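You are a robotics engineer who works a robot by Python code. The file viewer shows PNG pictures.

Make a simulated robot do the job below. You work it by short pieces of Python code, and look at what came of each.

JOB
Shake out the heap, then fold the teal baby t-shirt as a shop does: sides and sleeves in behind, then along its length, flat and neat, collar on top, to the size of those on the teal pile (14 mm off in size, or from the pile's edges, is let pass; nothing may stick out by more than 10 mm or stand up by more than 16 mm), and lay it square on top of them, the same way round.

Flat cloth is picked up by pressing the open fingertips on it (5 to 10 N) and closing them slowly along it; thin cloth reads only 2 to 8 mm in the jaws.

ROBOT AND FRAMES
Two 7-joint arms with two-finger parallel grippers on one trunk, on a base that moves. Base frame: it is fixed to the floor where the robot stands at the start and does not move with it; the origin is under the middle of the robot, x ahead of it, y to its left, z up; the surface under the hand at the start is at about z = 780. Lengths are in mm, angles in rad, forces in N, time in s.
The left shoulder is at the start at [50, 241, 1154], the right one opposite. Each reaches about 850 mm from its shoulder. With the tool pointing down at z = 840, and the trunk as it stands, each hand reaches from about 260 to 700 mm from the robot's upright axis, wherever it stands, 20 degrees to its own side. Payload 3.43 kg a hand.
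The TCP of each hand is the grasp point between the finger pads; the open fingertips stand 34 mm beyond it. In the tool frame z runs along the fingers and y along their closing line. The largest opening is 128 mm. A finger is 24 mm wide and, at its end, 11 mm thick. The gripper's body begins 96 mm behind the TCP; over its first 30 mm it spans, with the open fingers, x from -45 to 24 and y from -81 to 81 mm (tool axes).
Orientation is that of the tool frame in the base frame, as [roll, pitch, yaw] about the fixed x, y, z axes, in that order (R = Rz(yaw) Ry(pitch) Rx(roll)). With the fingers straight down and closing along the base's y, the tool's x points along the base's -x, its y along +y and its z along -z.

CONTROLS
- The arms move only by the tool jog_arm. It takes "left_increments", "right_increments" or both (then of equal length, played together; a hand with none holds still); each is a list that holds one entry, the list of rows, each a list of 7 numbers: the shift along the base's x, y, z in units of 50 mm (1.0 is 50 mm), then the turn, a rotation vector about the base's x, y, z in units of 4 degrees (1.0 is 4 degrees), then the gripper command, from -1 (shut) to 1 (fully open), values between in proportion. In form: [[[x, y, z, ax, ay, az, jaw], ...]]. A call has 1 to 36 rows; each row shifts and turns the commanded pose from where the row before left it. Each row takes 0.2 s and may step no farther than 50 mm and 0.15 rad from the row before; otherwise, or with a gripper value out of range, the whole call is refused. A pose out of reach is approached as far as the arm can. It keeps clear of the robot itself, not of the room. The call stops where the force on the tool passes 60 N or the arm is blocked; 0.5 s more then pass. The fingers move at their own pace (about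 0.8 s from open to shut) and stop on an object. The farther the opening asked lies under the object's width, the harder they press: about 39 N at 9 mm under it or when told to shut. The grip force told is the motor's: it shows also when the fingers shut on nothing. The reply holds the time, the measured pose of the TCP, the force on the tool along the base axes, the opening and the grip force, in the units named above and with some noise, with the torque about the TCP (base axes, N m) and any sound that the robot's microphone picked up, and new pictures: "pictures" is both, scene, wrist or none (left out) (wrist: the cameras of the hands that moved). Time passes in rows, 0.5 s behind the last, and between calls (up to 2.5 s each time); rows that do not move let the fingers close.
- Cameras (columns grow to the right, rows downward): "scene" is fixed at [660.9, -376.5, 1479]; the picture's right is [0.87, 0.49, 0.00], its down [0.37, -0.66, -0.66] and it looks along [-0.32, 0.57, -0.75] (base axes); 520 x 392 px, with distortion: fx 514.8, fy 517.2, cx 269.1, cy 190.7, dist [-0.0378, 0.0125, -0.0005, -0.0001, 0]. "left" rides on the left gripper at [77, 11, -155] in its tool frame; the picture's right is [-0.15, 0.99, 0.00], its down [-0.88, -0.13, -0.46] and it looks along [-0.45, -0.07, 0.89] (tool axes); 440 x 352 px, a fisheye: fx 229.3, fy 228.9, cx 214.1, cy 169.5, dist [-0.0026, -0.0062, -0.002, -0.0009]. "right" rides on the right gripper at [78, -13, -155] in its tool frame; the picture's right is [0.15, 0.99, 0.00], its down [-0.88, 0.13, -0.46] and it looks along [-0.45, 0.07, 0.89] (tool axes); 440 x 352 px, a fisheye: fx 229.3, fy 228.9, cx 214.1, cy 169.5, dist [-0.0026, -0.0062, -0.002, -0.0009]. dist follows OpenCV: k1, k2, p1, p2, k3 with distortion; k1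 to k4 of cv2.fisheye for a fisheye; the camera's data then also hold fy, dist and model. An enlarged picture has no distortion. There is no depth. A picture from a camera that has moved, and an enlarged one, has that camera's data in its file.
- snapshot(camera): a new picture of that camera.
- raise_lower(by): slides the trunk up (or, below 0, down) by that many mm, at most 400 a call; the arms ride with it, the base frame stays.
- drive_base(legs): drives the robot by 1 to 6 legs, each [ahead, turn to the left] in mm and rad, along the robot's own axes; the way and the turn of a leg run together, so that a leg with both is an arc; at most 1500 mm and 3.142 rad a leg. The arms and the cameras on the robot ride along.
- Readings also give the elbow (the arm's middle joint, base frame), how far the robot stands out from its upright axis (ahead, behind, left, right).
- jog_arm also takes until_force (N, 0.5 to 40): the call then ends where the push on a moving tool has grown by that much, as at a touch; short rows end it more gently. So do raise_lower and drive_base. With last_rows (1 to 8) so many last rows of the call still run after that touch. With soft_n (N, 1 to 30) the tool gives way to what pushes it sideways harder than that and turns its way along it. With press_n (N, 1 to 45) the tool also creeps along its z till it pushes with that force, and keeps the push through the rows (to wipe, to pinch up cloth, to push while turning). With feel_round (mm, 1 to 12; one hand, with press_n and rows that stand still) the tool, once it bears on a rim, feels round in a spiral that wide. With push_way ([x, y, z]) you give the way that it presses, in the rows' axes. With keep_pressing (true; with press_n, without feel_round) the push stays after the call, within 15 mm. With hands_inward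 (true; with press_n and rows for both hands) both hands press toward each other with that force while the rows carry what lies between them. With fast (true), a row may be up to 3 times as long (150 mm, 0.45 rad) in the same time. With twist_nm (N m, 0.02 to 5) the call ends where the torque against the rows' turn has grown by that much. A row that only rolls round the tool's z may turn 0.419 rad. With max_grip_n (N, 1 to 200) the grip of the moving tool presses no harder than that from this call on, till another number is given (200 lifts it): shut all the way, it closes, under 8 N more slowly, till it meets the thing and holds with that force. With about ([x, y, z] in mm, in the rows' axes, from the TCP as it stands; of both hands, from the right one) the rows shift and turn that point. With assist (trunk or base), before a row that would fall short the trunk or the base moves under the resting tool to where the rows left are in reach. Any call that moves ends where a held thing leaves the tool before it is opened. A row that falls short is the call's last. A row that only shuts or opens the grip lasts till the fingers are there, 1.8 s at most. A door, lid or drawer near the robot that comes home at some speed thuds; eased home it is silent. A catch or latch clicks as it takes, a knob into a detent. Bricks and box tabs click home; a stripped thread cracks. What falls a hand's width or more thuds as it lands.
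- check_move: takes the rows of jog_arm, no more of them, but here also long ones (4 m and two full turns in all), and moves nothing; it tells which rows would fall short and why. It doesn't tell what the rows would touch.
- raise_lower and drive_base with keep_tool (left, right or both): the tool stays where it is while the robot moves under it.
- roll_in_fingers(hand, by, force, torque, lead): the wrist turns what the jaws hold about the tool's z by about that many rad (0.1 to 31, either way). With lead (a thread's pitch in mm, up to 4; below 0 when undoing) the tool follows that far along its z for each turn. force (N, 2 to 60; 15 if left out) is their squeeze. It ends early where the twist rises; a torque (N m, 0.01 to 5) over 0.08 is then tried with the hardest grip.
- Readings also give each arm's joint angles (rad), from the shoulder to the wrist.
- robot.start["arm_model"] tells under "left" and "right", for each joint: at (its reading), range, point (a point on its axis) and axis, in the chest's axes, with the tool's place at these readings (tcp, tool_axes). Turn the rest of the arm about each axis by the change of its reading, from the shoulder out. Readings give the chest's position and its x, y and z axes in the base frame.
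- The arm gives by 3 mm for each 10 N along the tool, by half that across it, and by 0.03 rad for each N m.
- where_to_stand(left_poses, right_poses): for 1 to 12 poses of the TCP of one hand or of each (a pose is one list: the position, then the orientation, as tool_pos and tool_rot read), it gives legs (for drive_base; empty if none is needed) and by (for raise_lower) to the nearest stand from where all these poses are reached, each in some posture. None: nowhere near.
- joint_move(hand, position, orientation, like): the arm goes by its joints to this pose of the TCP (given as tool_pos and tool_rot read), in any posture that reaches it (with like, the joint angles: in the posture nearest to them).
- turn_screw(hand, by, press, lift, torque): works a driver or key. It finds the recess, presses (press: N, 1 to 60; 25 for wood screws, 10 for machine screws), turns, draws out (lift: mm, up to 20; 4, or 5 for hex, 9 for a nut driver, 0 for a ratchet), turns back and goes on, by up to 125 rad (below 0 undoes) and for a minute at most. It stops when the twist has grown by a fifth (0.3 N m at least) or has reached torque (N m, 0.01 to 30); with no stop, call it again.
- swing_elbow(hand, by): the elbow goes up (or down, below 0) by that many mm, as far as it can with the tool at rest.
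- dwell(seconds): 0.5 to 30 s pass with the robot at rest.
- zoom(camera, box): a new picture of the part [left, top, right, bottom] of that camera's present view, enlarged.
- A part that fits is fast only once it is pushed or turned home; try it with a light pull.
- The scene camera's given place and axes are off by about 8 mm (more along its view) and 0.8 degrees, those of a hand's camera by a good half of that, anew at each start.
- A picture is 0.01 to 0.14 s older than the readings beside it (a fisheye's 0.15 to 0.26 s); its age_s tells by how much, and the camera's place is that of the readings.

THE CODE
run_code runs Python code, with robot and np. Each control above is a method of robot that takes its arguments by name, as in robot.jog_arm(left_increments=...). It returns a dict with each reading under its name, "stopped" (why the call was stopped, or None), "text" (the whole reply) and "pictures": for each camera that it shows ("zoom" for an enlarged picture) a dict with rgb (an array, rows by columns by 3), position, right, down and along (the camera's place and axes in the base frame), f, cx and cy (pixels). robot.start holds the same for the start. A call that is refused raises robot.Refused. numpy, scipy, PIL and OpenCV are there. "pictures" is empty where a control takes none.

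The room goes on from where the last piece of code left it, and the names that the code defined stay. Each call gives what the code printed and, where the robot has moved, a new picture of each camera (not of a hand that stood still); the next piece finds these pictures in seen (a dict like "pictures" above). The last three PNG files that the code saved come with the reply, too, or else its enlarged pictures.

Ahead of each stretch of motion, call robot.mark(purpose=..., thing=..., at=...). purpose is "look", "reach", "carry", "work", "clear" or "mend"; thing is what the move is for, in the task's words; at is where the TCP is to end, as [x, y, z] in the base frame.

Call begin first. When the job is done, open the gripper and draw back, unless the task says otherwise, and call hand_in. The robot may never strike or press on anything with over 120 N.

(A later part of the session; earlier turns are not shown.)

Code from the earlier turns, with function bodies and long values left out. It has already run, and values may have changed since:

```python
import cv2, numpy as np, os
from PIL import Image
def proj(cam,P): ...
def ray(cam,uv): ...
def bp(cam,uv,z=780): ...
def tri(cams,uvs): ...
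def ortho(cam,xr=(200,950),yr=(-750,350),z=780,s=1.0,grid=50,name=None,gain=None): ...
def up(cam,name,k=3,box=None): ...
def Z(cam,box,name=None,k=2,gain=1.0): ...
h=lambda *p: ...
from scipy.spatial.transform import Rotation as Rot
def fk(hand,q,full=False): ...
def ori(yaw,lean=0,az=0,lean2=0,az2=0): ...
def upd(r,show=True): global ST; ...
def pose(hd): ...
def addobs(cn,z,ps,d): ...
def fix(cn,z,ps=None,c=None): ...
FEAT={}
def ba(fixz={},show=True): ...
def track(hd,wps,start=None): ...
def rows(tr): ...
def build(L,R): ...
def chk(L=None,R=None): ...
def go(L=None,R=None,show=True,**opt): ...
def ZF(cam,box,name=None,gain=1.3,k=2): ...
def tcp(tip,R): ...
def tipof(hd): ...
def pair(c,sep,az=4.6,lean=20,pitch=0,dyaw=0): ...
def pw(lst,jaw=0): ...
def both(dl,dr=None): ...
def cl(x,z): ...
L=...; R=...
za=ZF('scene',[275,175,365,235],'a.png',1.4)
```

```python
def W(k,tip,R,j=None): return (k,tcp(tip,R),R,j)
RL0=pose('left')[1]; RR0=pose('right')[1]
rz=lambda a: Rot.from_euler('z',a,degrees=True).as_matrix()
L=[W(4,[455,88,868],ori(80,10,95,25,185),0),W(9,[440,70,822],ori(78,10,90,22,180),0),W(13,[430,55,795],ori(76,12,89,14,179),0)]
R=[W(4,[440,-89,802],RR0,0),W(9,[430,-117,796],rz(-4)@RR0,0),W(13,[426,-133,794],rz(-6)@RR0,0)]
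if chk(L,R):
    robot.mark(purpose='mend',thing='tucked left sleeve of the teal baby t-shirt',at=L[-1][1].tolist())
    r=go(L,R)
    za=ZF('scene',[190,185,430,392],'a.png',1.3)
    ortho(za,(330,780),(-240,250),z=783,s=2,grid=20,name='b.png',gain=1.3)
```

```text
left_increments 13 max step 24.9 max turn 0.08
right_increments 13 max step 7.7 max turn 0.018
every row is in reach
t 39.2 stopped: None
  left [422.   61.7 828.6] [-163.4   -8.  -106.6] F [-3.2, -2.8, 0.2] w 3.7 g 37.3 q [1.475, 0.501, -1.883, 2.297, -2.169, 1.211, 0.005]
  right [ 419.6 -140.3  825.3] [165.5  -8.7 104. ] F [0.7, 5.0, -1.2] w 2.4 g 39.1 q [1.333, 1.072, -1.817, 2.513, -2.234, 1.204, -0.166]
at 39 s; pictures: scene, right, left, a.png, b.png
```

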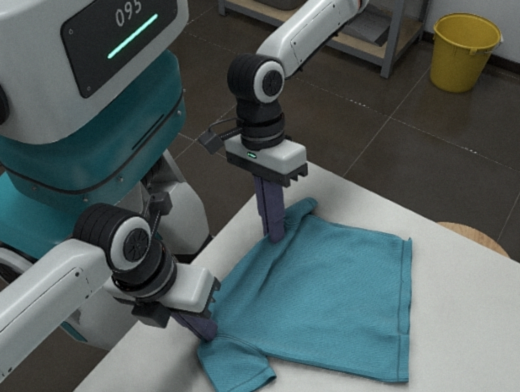

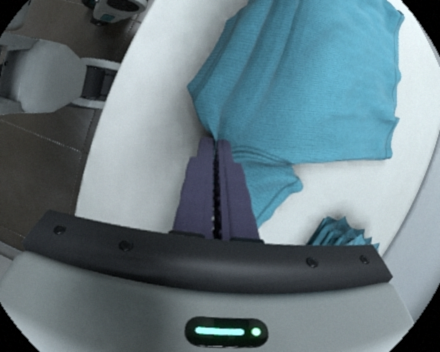

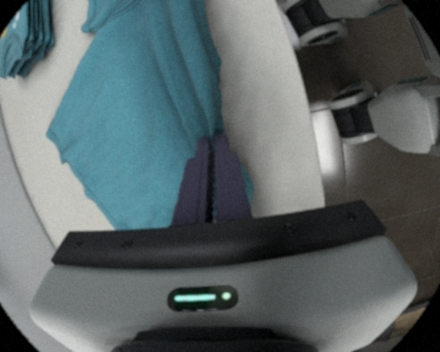

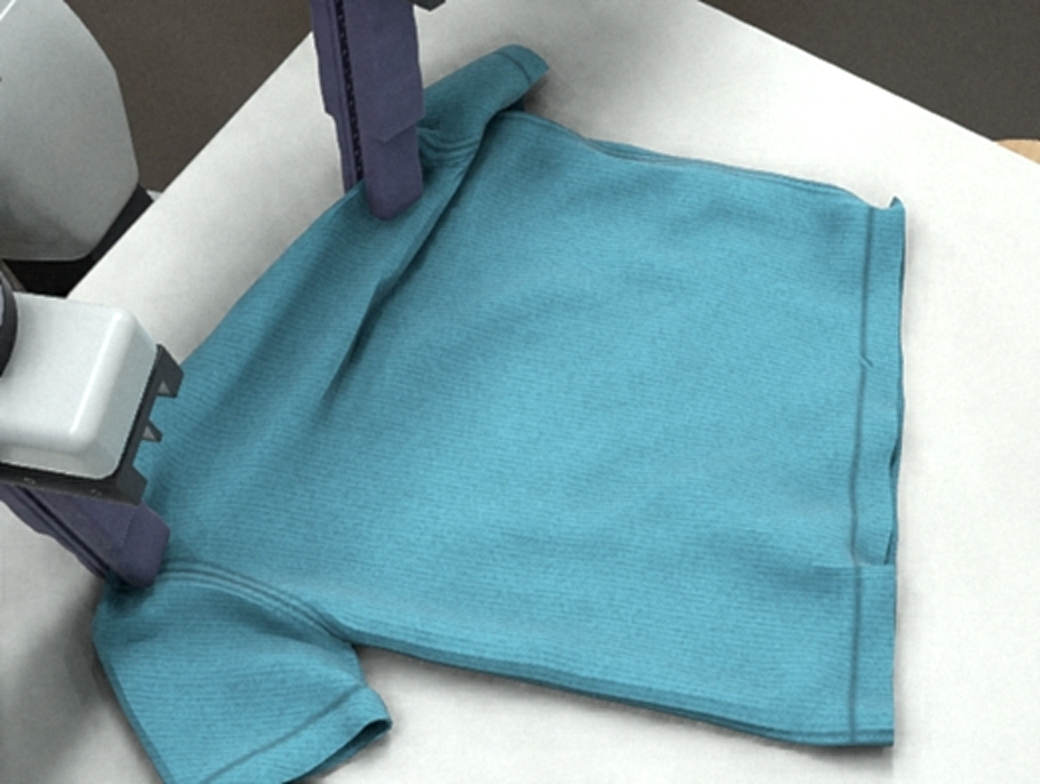

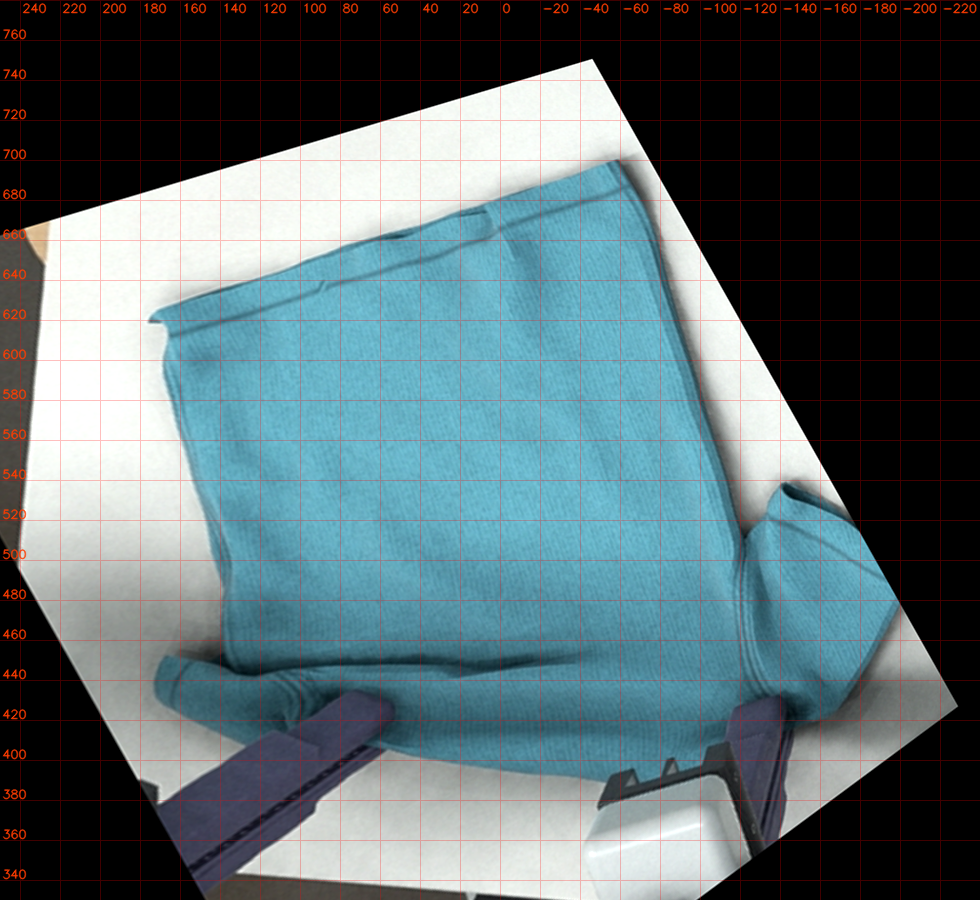

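```python
L=[W(3,[410,55,800],ori(84,12,95,10,190),0),W(7,[385,51,794],ori(90,12,102,4,195),0)]
R=[W(7,[425,-133,793],ori(-72,12,-80,6,195),0)]
if chk(L,R):
    robot.mark(purpose='mend',thing='pleat at the left shoulder of the teal baby t-shirt',at=L[-1][1].tolist())
    r=go(L,R)
    za=ZF('scene',[190,175,430,392],'a.png',1.3)
    ortho(za,(330,780),(-240,250),z=783,s=2,grid=20,name='b.png',gain=1.3)
```

```text
left_increments 7 max step 7.8 max turn 0.068
right_increments 7 max step 0.7 max turn 0.036
every row is in reach
t 41.0 stopped: None
  left [380.5  57.7 826.9] [-173.6  -10.6  -91. ] F [-1.9, -1.9, 1.9] w 3.5 g 36.6 q [1.424, 0.473, -1.829, 2.32, -2.047, 1.274, 0.265]
  right [ 420.8 -140.9  827.7] [172.1 -11.5 109.1] F [-1.7, 3.9, -2.3] w 2.4 g 38.8 q [1.384, 1.084, -1.792, 2.416, -1.963, 1.145, -0.428]
at 41 s; pictures: scene, right, left, a.png, b.png
```

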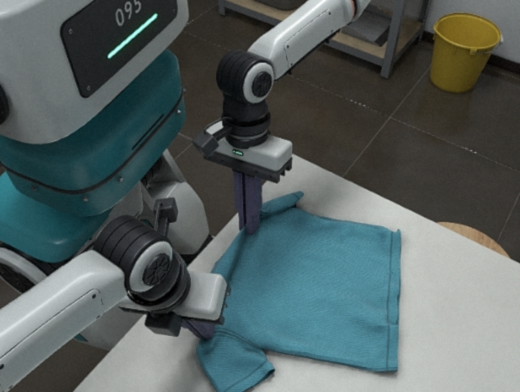

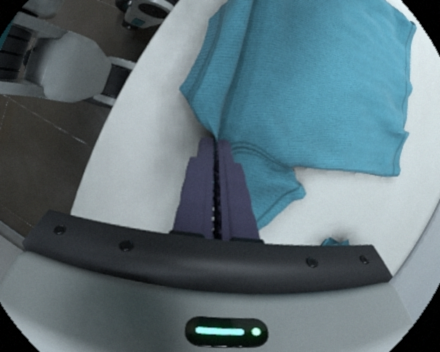

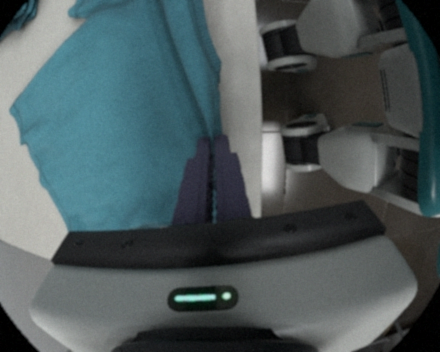

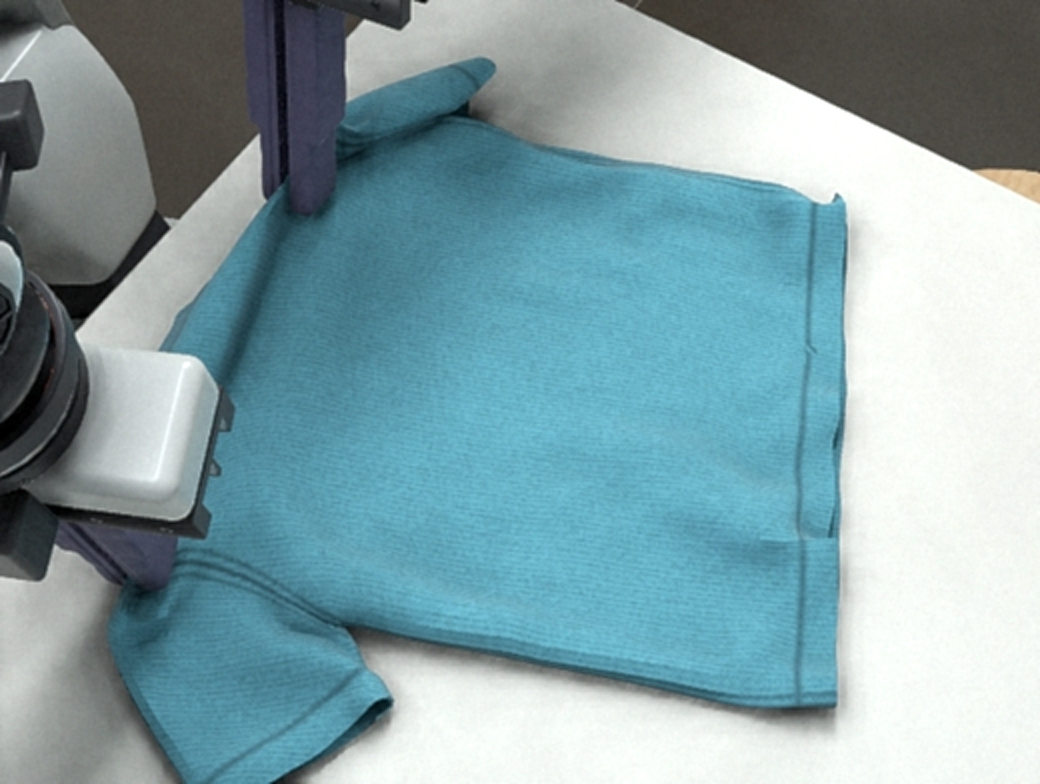

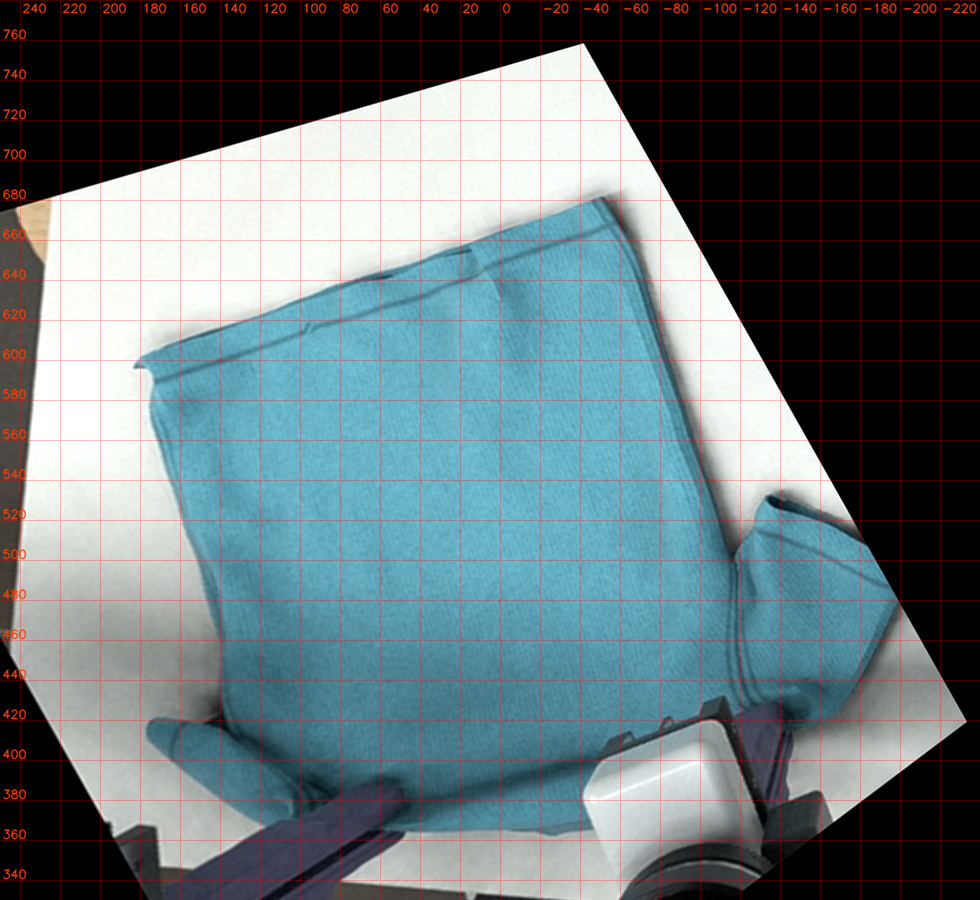

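```python
pl,Rl=pose('left'); pr,Rr=pose('right')
d=np.array([-11,-3,0.])
L=[(4,pl+d,Rl,34),(5,pl+d+[0,0,3],Rl,36),(9,pl+[0,25,85],ori(75,10,100),40),(14,[440,140,950],ori(50,5,90),44)]
R=[(4,pr+d,Rr,34),(5,pr+d+[0,0,3],Rr,36),(9,pr+[5,-10,80],ori(-68,10,-80),40),(14,[440,-180,940],ori(-55,5,-80),40)]
if chk(L,R):
    robot.mark(purpose='clear',thing='shoulders of the teal baby t-shirt',at=[440,140,950])
    r=go(L,R)
    za=ZF('left',[60,20,330,240],'a.png',1.5)
    ortho(fix('left',seen['left']),(300,750),(-240,250),z=783,s=2,grid=20,name='b.png',gain=1.3)
    ortho(fix('right',seen['right']),(300,750),(-240,250),z=783,s=2,grid=20,name='c.png',gain=1.1)
```

```text
left_increments 14 max step 27.8 max turn 0.116
right_increments 14 max step 25.1 max turn 0.066
every row is in reach
t 44.5 stopped: None
  left [440.1 140.3 950.1] [-177.    -3.9 -130.3] F [-3.1, 1.1, 0.3] w 43.6 g 0.1 q [1.696, 0.703, -1.595, 2.175, -1.44, 1.48, -0.881]
  right [ 440.5 -180.7  939.6] [178.   -4.5 125.1] F [1.2, 1.9, -2.1] w 39.8 g 0.1 q [1.679, 1.096, -1.609, 2.344, -1.457, 1.501, -0.86]
at 44 s; pictures: scene, right, left, a.png, b.png, c.png
```

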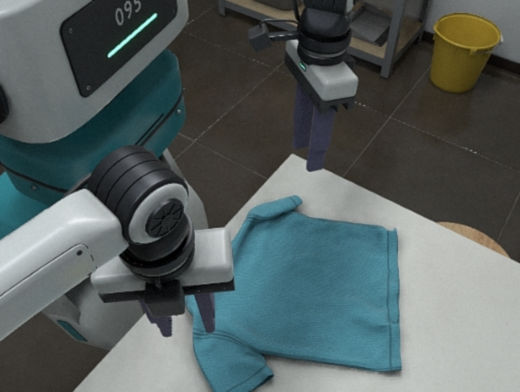

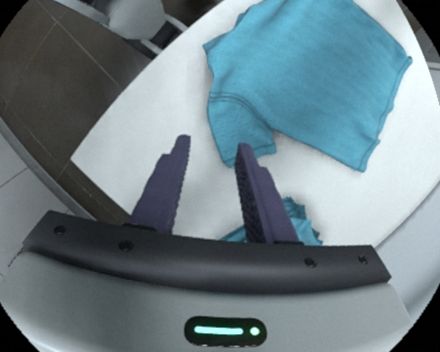

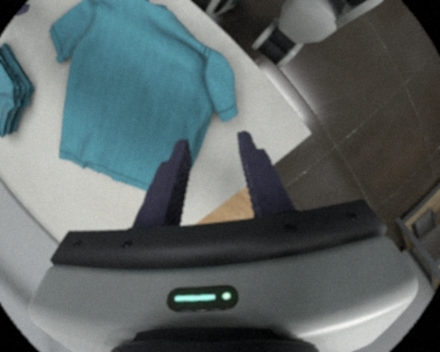

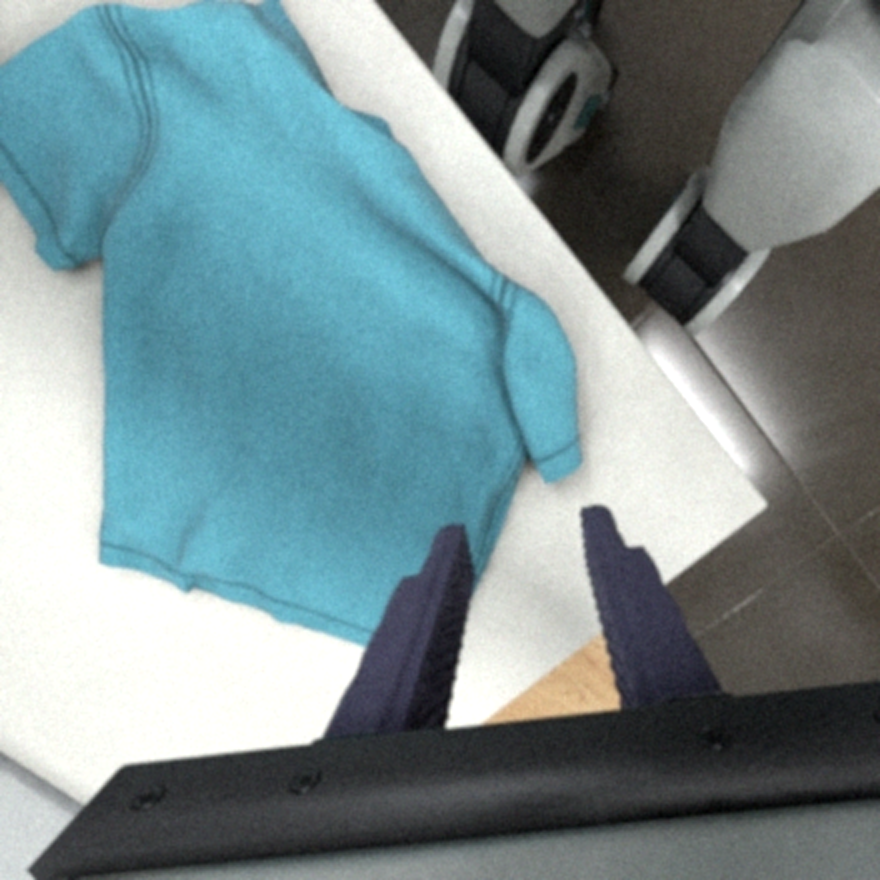

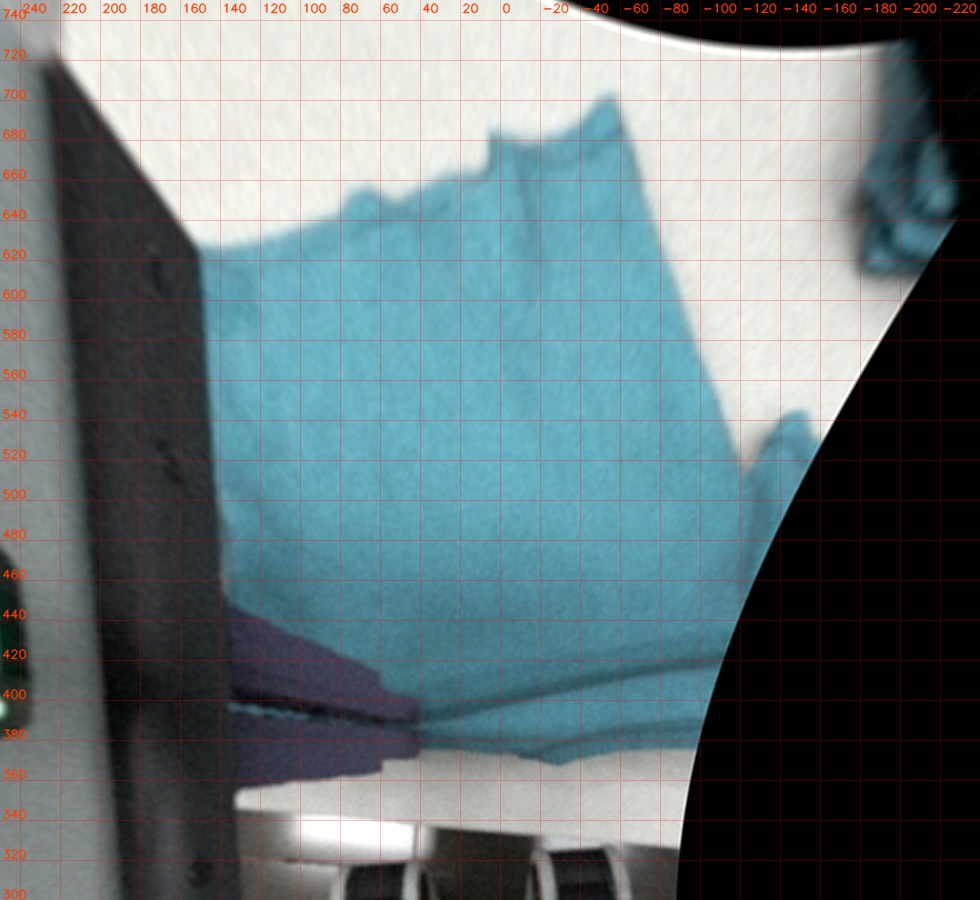

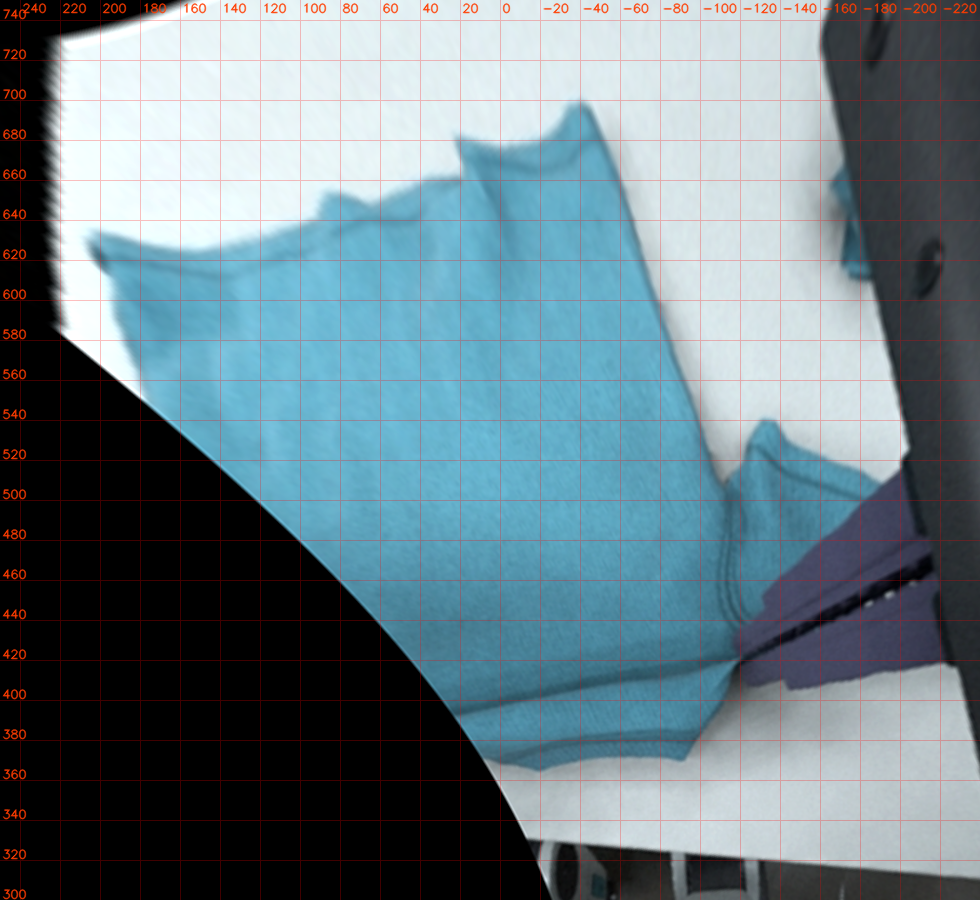

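```python
za=ZF('left',[165,25,265,125],'a.png',1.6)
zs=ZF('scene',[222,180,322,255],'b.png',1.4)
zl=ZF('left',[40,0,260,200]); zr=ZF('right',[195,0,420,200]); zsc=ZF('scene',[180,180,420,392])
o=[ortho(z,(330,720),(-230,220),z=784,s=1.3,grid=20,gain=g) for z,g in((zl,1.4),(zr,1.1),(zsc,1.3))]
Image.fromarray(np.hstack(o)).save('c.png')
```

```text
at 44 s; pictures: a.png, b.png, c.png
```

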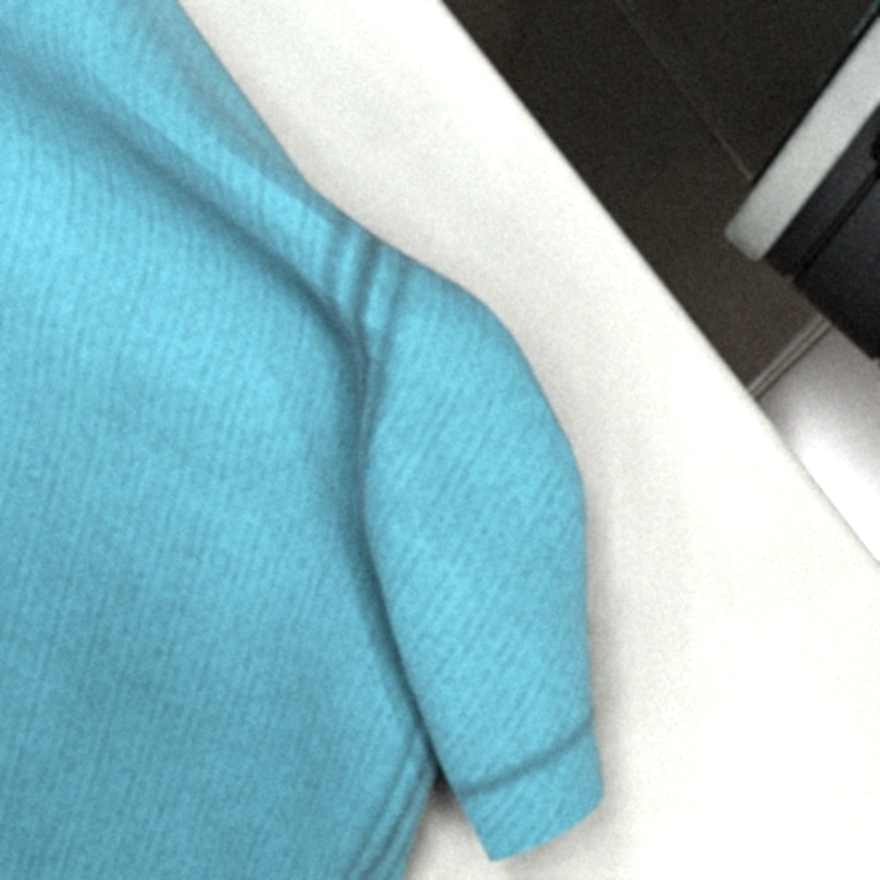

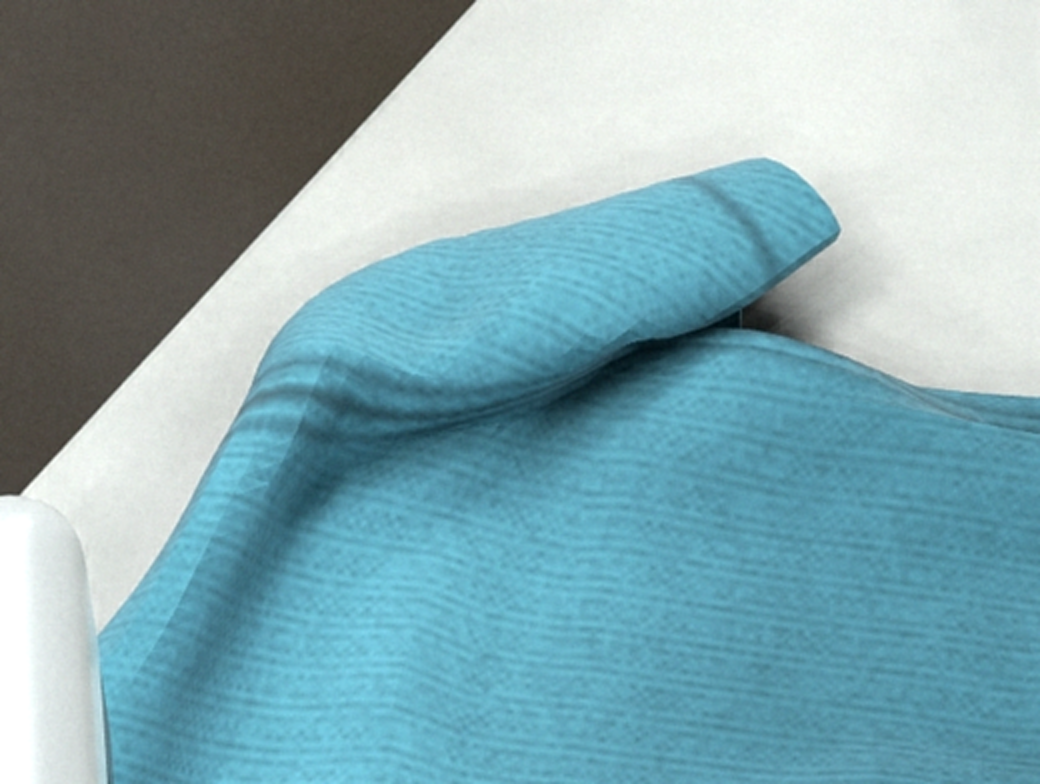

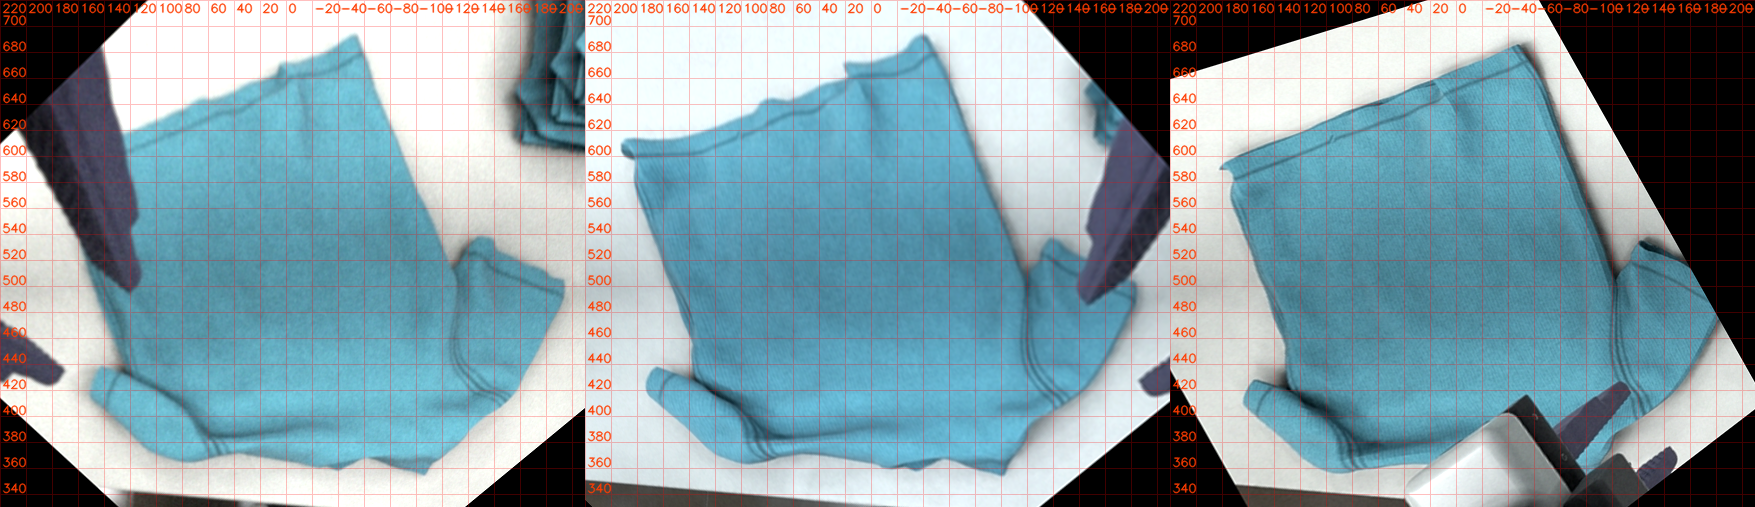

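```python
P2={hd:pose(hd) for hd in('left','right')}
zs2=Z('scene',[300,215,440,385],'a.png',2,1.3)
zr2=Z('right',[310,45,425,180],'b.png',2,1.1)
zl2=Z('left',[0,40,150,190],'c.png',2,1.5)
```

```text
at 44 s; pictures: a.png, b.png, c.png
```

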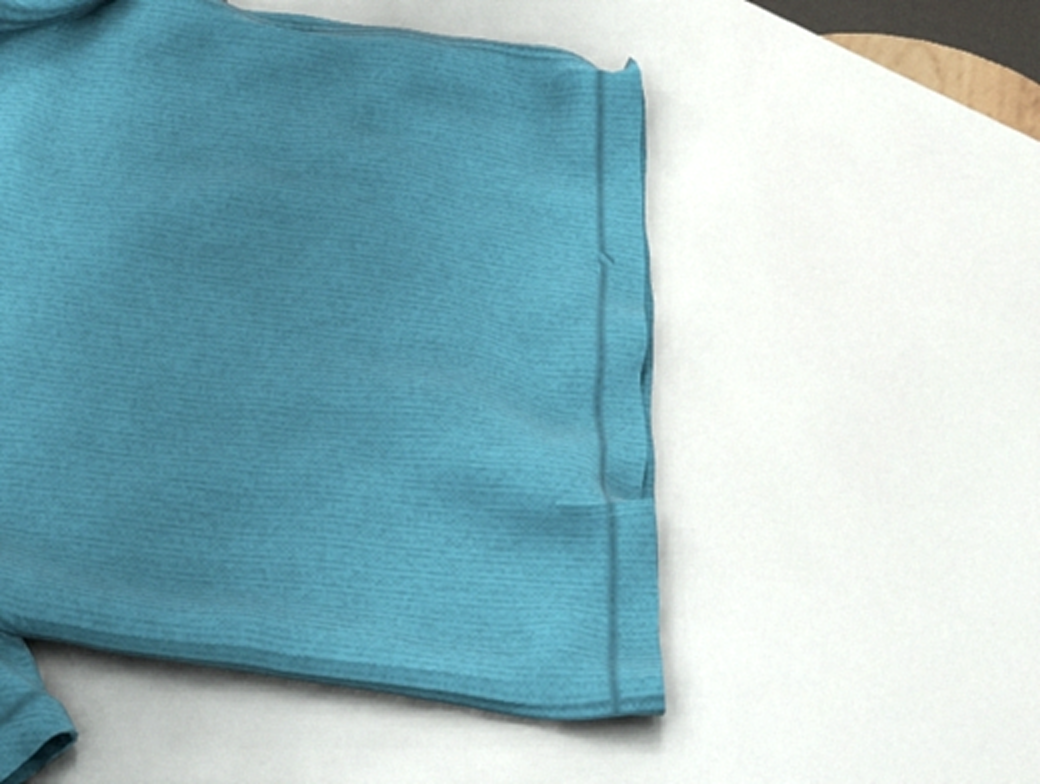

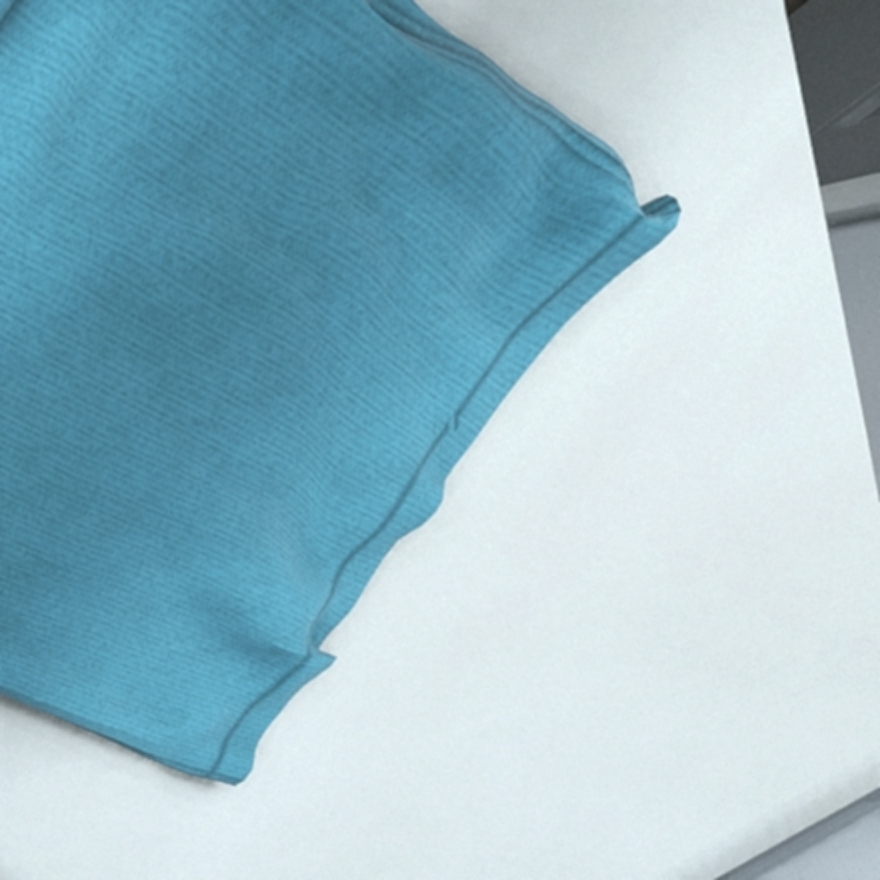

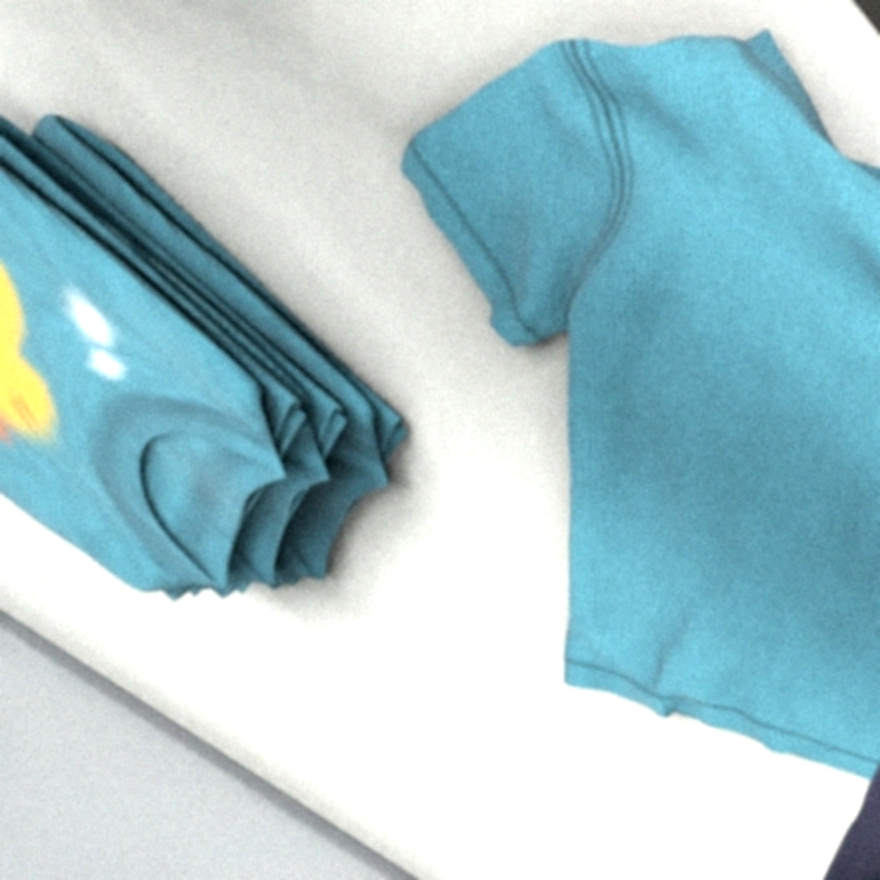

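```python
addobs('scene',zs2,None,dict(aHL=h(632,58),aHR=h(665,712),aK=h(655,499),aN=h(605,256)))
addobs('right',zr2,P2['right'],dict(aHL=h(672,196),aHR=h(238,785),aK=h(336,658),aN=h(454,421)))
addobs('left',zl2,P2['left'],dict(aHR=h(565,683),aK=h(669,717),pCN=h(284,477),pCF=h(224,589),bCN=h(388,485),pSN=h(260,388)))
ba({'tNL':(779.5,2)})
AX=21
cL=FEAT['aHL'].copy(); cR=FEAT['aHR'].copy()
def dirv(a): a=np.radians(a); return np.array([np.cos(a),np.sin(a),0])
gL=cL-dirv(AX+45)*8; gR=cR-dirv(AX-45)*11
print(gL,gR)
L=[(8,[545,170,915],ori(105),40),(16,[gL[0],gL[1],850],ori(AX+135),38),(19,[gL[0],gL[1],821],ori(AX+135),38)]
R=[(8,[580,-110,925],ori(-85),40),(16,[gR[0],gR[1],850],ori(AX-135),38),(19,[gR[0],gR[1],821],ori(AX-135),38)]
chk(L,R)
```

```text
[[ 1.7  0.4 -7.2 -0.8  0.2 -8. ]
 [ 3.6  4.7 -8.5 -3.8 -0.5 -6.2]
 [ 0.7 -0.3  3.4  0.2  1.4 -2.8]] rms 0.4245658773721874
aHL [594.8 174.2 797.2]
aHR [690.  -47.1 791.7]
aK [662.8  13.1 796.2]
aN [616.1  97.1 786.5]
bCN [ 645.5 -165.3  794.6]
bH [ 613.3 -177.   786.2]
hA [509.7  83.1 785.6]
hB [577.8 109.9 781.9]
hCuff [732.1 -12.9 794.5]
hCuff2 [689.4 -37.8 794. ]
hCuff3 [712.6 -36.7 788.8]
hF [536.9 -24.8 799.3]
hHem [521.2  13.9 790.7]
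hLow [602.2 -97.2 782.7]
pCF [ 726.5 -184.9  833.2]
pCN [ 643.1 -170.9  835.4]
pFF [ 721.7 -346.8  845.6]
pSN [ 610.3 -190.6  834.8]
tNL [356.1 258.3 778.4]
[591.6 166.9 797.2] [679.9 -42.6 791.7]
left_increments 19 max step 19.5 max turn 0.161
right_increments 19 max step 26.0 max turn 0.088
every row is in reach
at 44 s; pictures: scene
```

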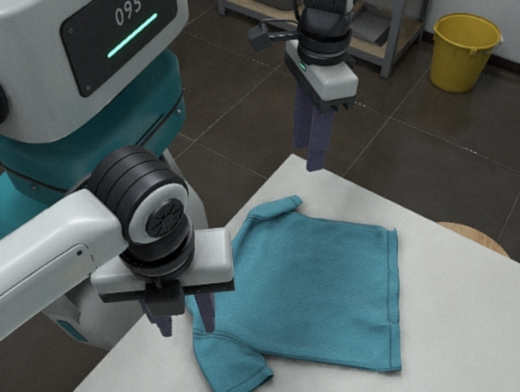

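```python
gL=cL-dirv(AX+45)*3; gR=cR-dirv(AX-45)*8
L=[(9,[545,168,920],ori(105),40),(18,[gL[0],gL[1],856],ori(AX+135),38),(21,[gL[0],gL[1],823],ori(AX+135),38)]
R=[(9,[580,-110,925],ori(-85),40),(18,[gR[0],gR[1],856],ori(AX-135),38),(21,[gR[0],gR[1],823],ori(AX-135),38)]
if chk(L,R):
    robot.mark(purpose='reach',thing='hem corners of the teal baby t-shirt',at=[float(gL[0]),float(gL[1]),817])
    r=go(L,R)
    P3={hd:pose(hd) for hd in('left','right')}
    zl3=Z('left',[140,70,290,220],'a.png',2,1.5); zr3=Z('right',[140,70,290,220],'b.png',2,1.1); zs3=Z('scene',[355,190,445,260],'c.png',2,1.5)
```

```text
left_increments 21 max step 16.9 max turn 0.144
right_increments 21 max step 23.3 max turn 0.078
every row is in reach
t 49.1 stopped: None
  left [593.7 171.6 822.5] [-179.9    0.1  -24.1] F [-4.7, 0.8, 3.1] w 38.7 g 0.2 q [1.522, 0.482, -1.792, 1.501, -1.599, 1.326, 0.531]
  right [682.6 -43.7 822.4] [-180.     0.1   66.1] F [1.7, 0.9, -1.7] w 38.5 g 0.1 q [1.468, 0.223, -1.716, 1.023, -1.571, 1.377, -0.271]
at 49 s; pictures: scene, right, left, a.png, b.png, c.png
```

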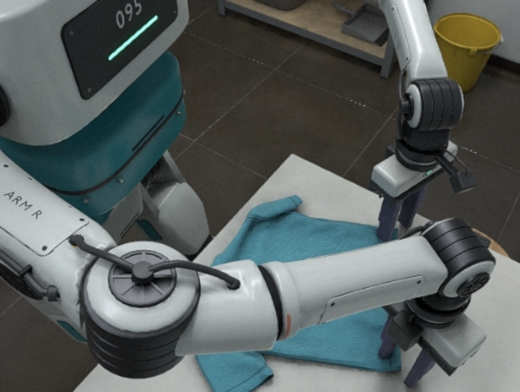

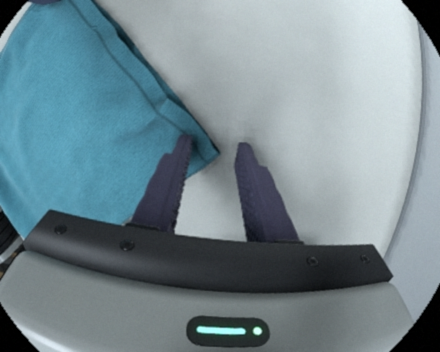

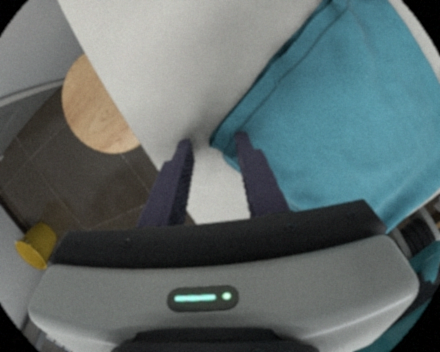

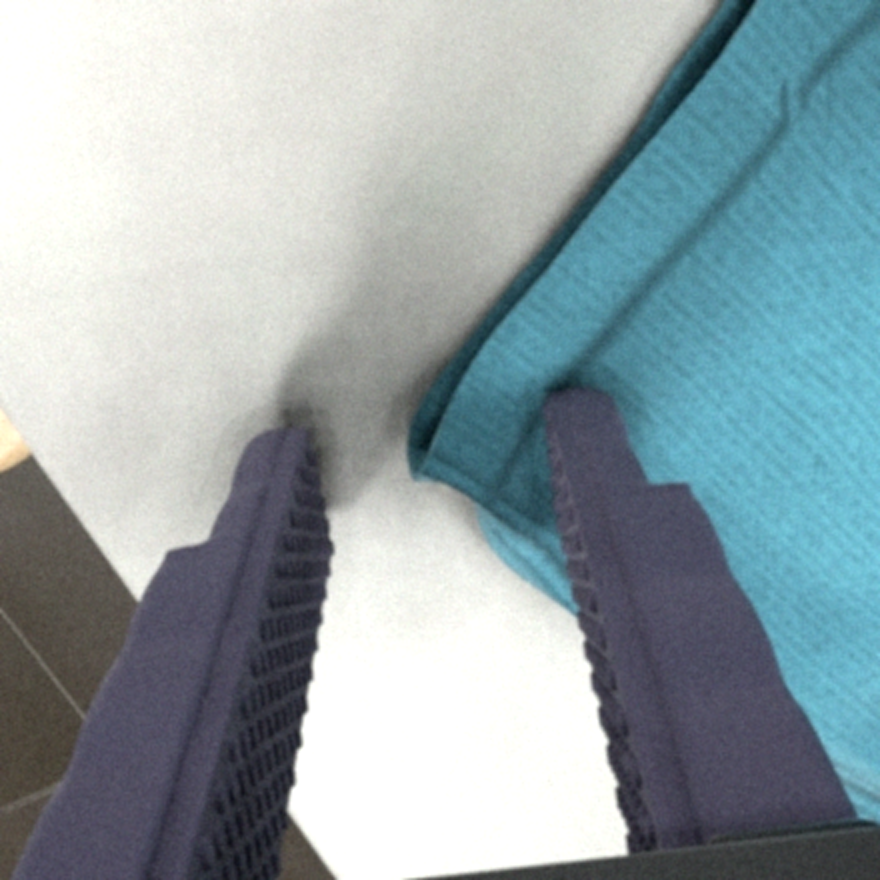

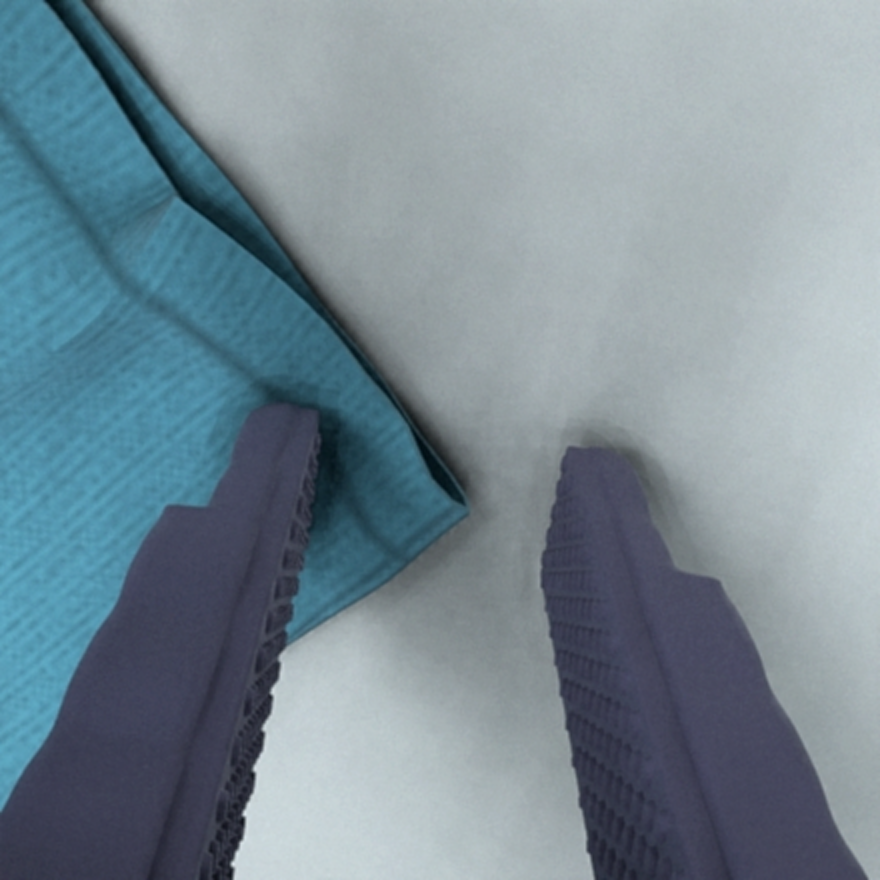

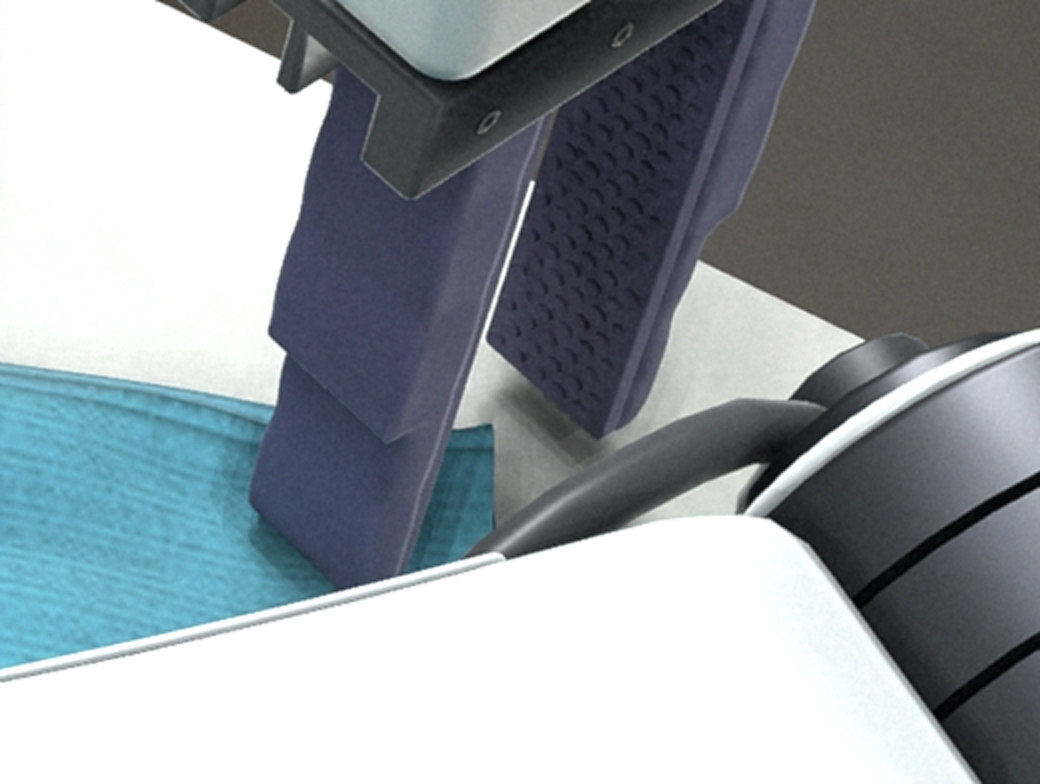

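```python
KN=[]  # observations of known points: (camera, picture, point, pixel)
def kn(cn,z,ps,loc,uv): KN.append((cn,{k:v for k,v in z.items() if k!='rgb'},ps[0]+ps[1]@np.array(loc,float),uv))
kn('left',zl3,P3['left'],[12,-19.35,34],h(305,429)); kn('left',zl3,P3['left'],[-12,-19.35,34],h(333,552)); kn('left',zl3,P3['left'],[12,19.35,34],h(545,394))
kn('right',zr3,P3['right'],[12,-19.25,34],h(319,411)); kn('right',zr3,P3['right'],[12,19.25,34],h(568,447)); kn('right',zr3,P3['right'],[-12,19.25,34],h(541,572))
kn('scene',zs3,P3['left'],[-12,-19.35,34],h(486,338)); kn('scene',zs3,P3['left'],[12,-19.35,34],h(598,438))
for cn,z,P,uv in KN: print(cn,(proj(z,P)-uv)*2,(proj(fix(cn,z),P)-uv)*2)
pl,Rl=pose('left'); pr,Rr=pose('right')
a=pl.copy();a[2]=817; b=pr.copy(); b[2]=817
L=[(2,a,None,38),(8,a-dirv(AX+45)*17,None,0),(10,None,None,0)]
R=[(2,b,None,38),(8,b-dirv(AX-45)*16,None,0),(10,None,None,0)]
r=go(L,R)
za=ZF('left',[140,70,290,220],'a.png',1.5); zb=ZF('right',[140,70,290,220],'b.png',1.1)
```

```text
left [10.7  8.8] [ -3.6 -17.4]
left [ 9.  14.9] [ -6.2 -15.1]
left [ 3.7 10.8] [-20.1 -13. ]
right [19.8  1.7] [12.4  0.4]
right [ 1. -2.] [-2.5 -2. ]
right [1.3 1.1] [-2.9  3.1]
scene [11.7 12.3] [-15.3  13.2]
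scene [16.9 15.3] [-12.2  16.2]
t 51.2 stopped: None
  left [586.9 156.5 817. ] [-179.9    0.   -24. ] F [-4.2, 0.9, 3.4] w 2.4 g 39.0 q [1.51, 0.456, -1.794, 1.515, -1.614, 1.319, 0.576]
  right [668.  -37.2 818. ] [179.9   0.   66.2] F [3.0, 0.3, -2.8] w 2.6 g 32.6 q [1.464, 0.239, -1.723, 1.1, -1.585, 1.367, -0.209]
at 51 s; pictures: scene, right, left, a.png, b.png
```

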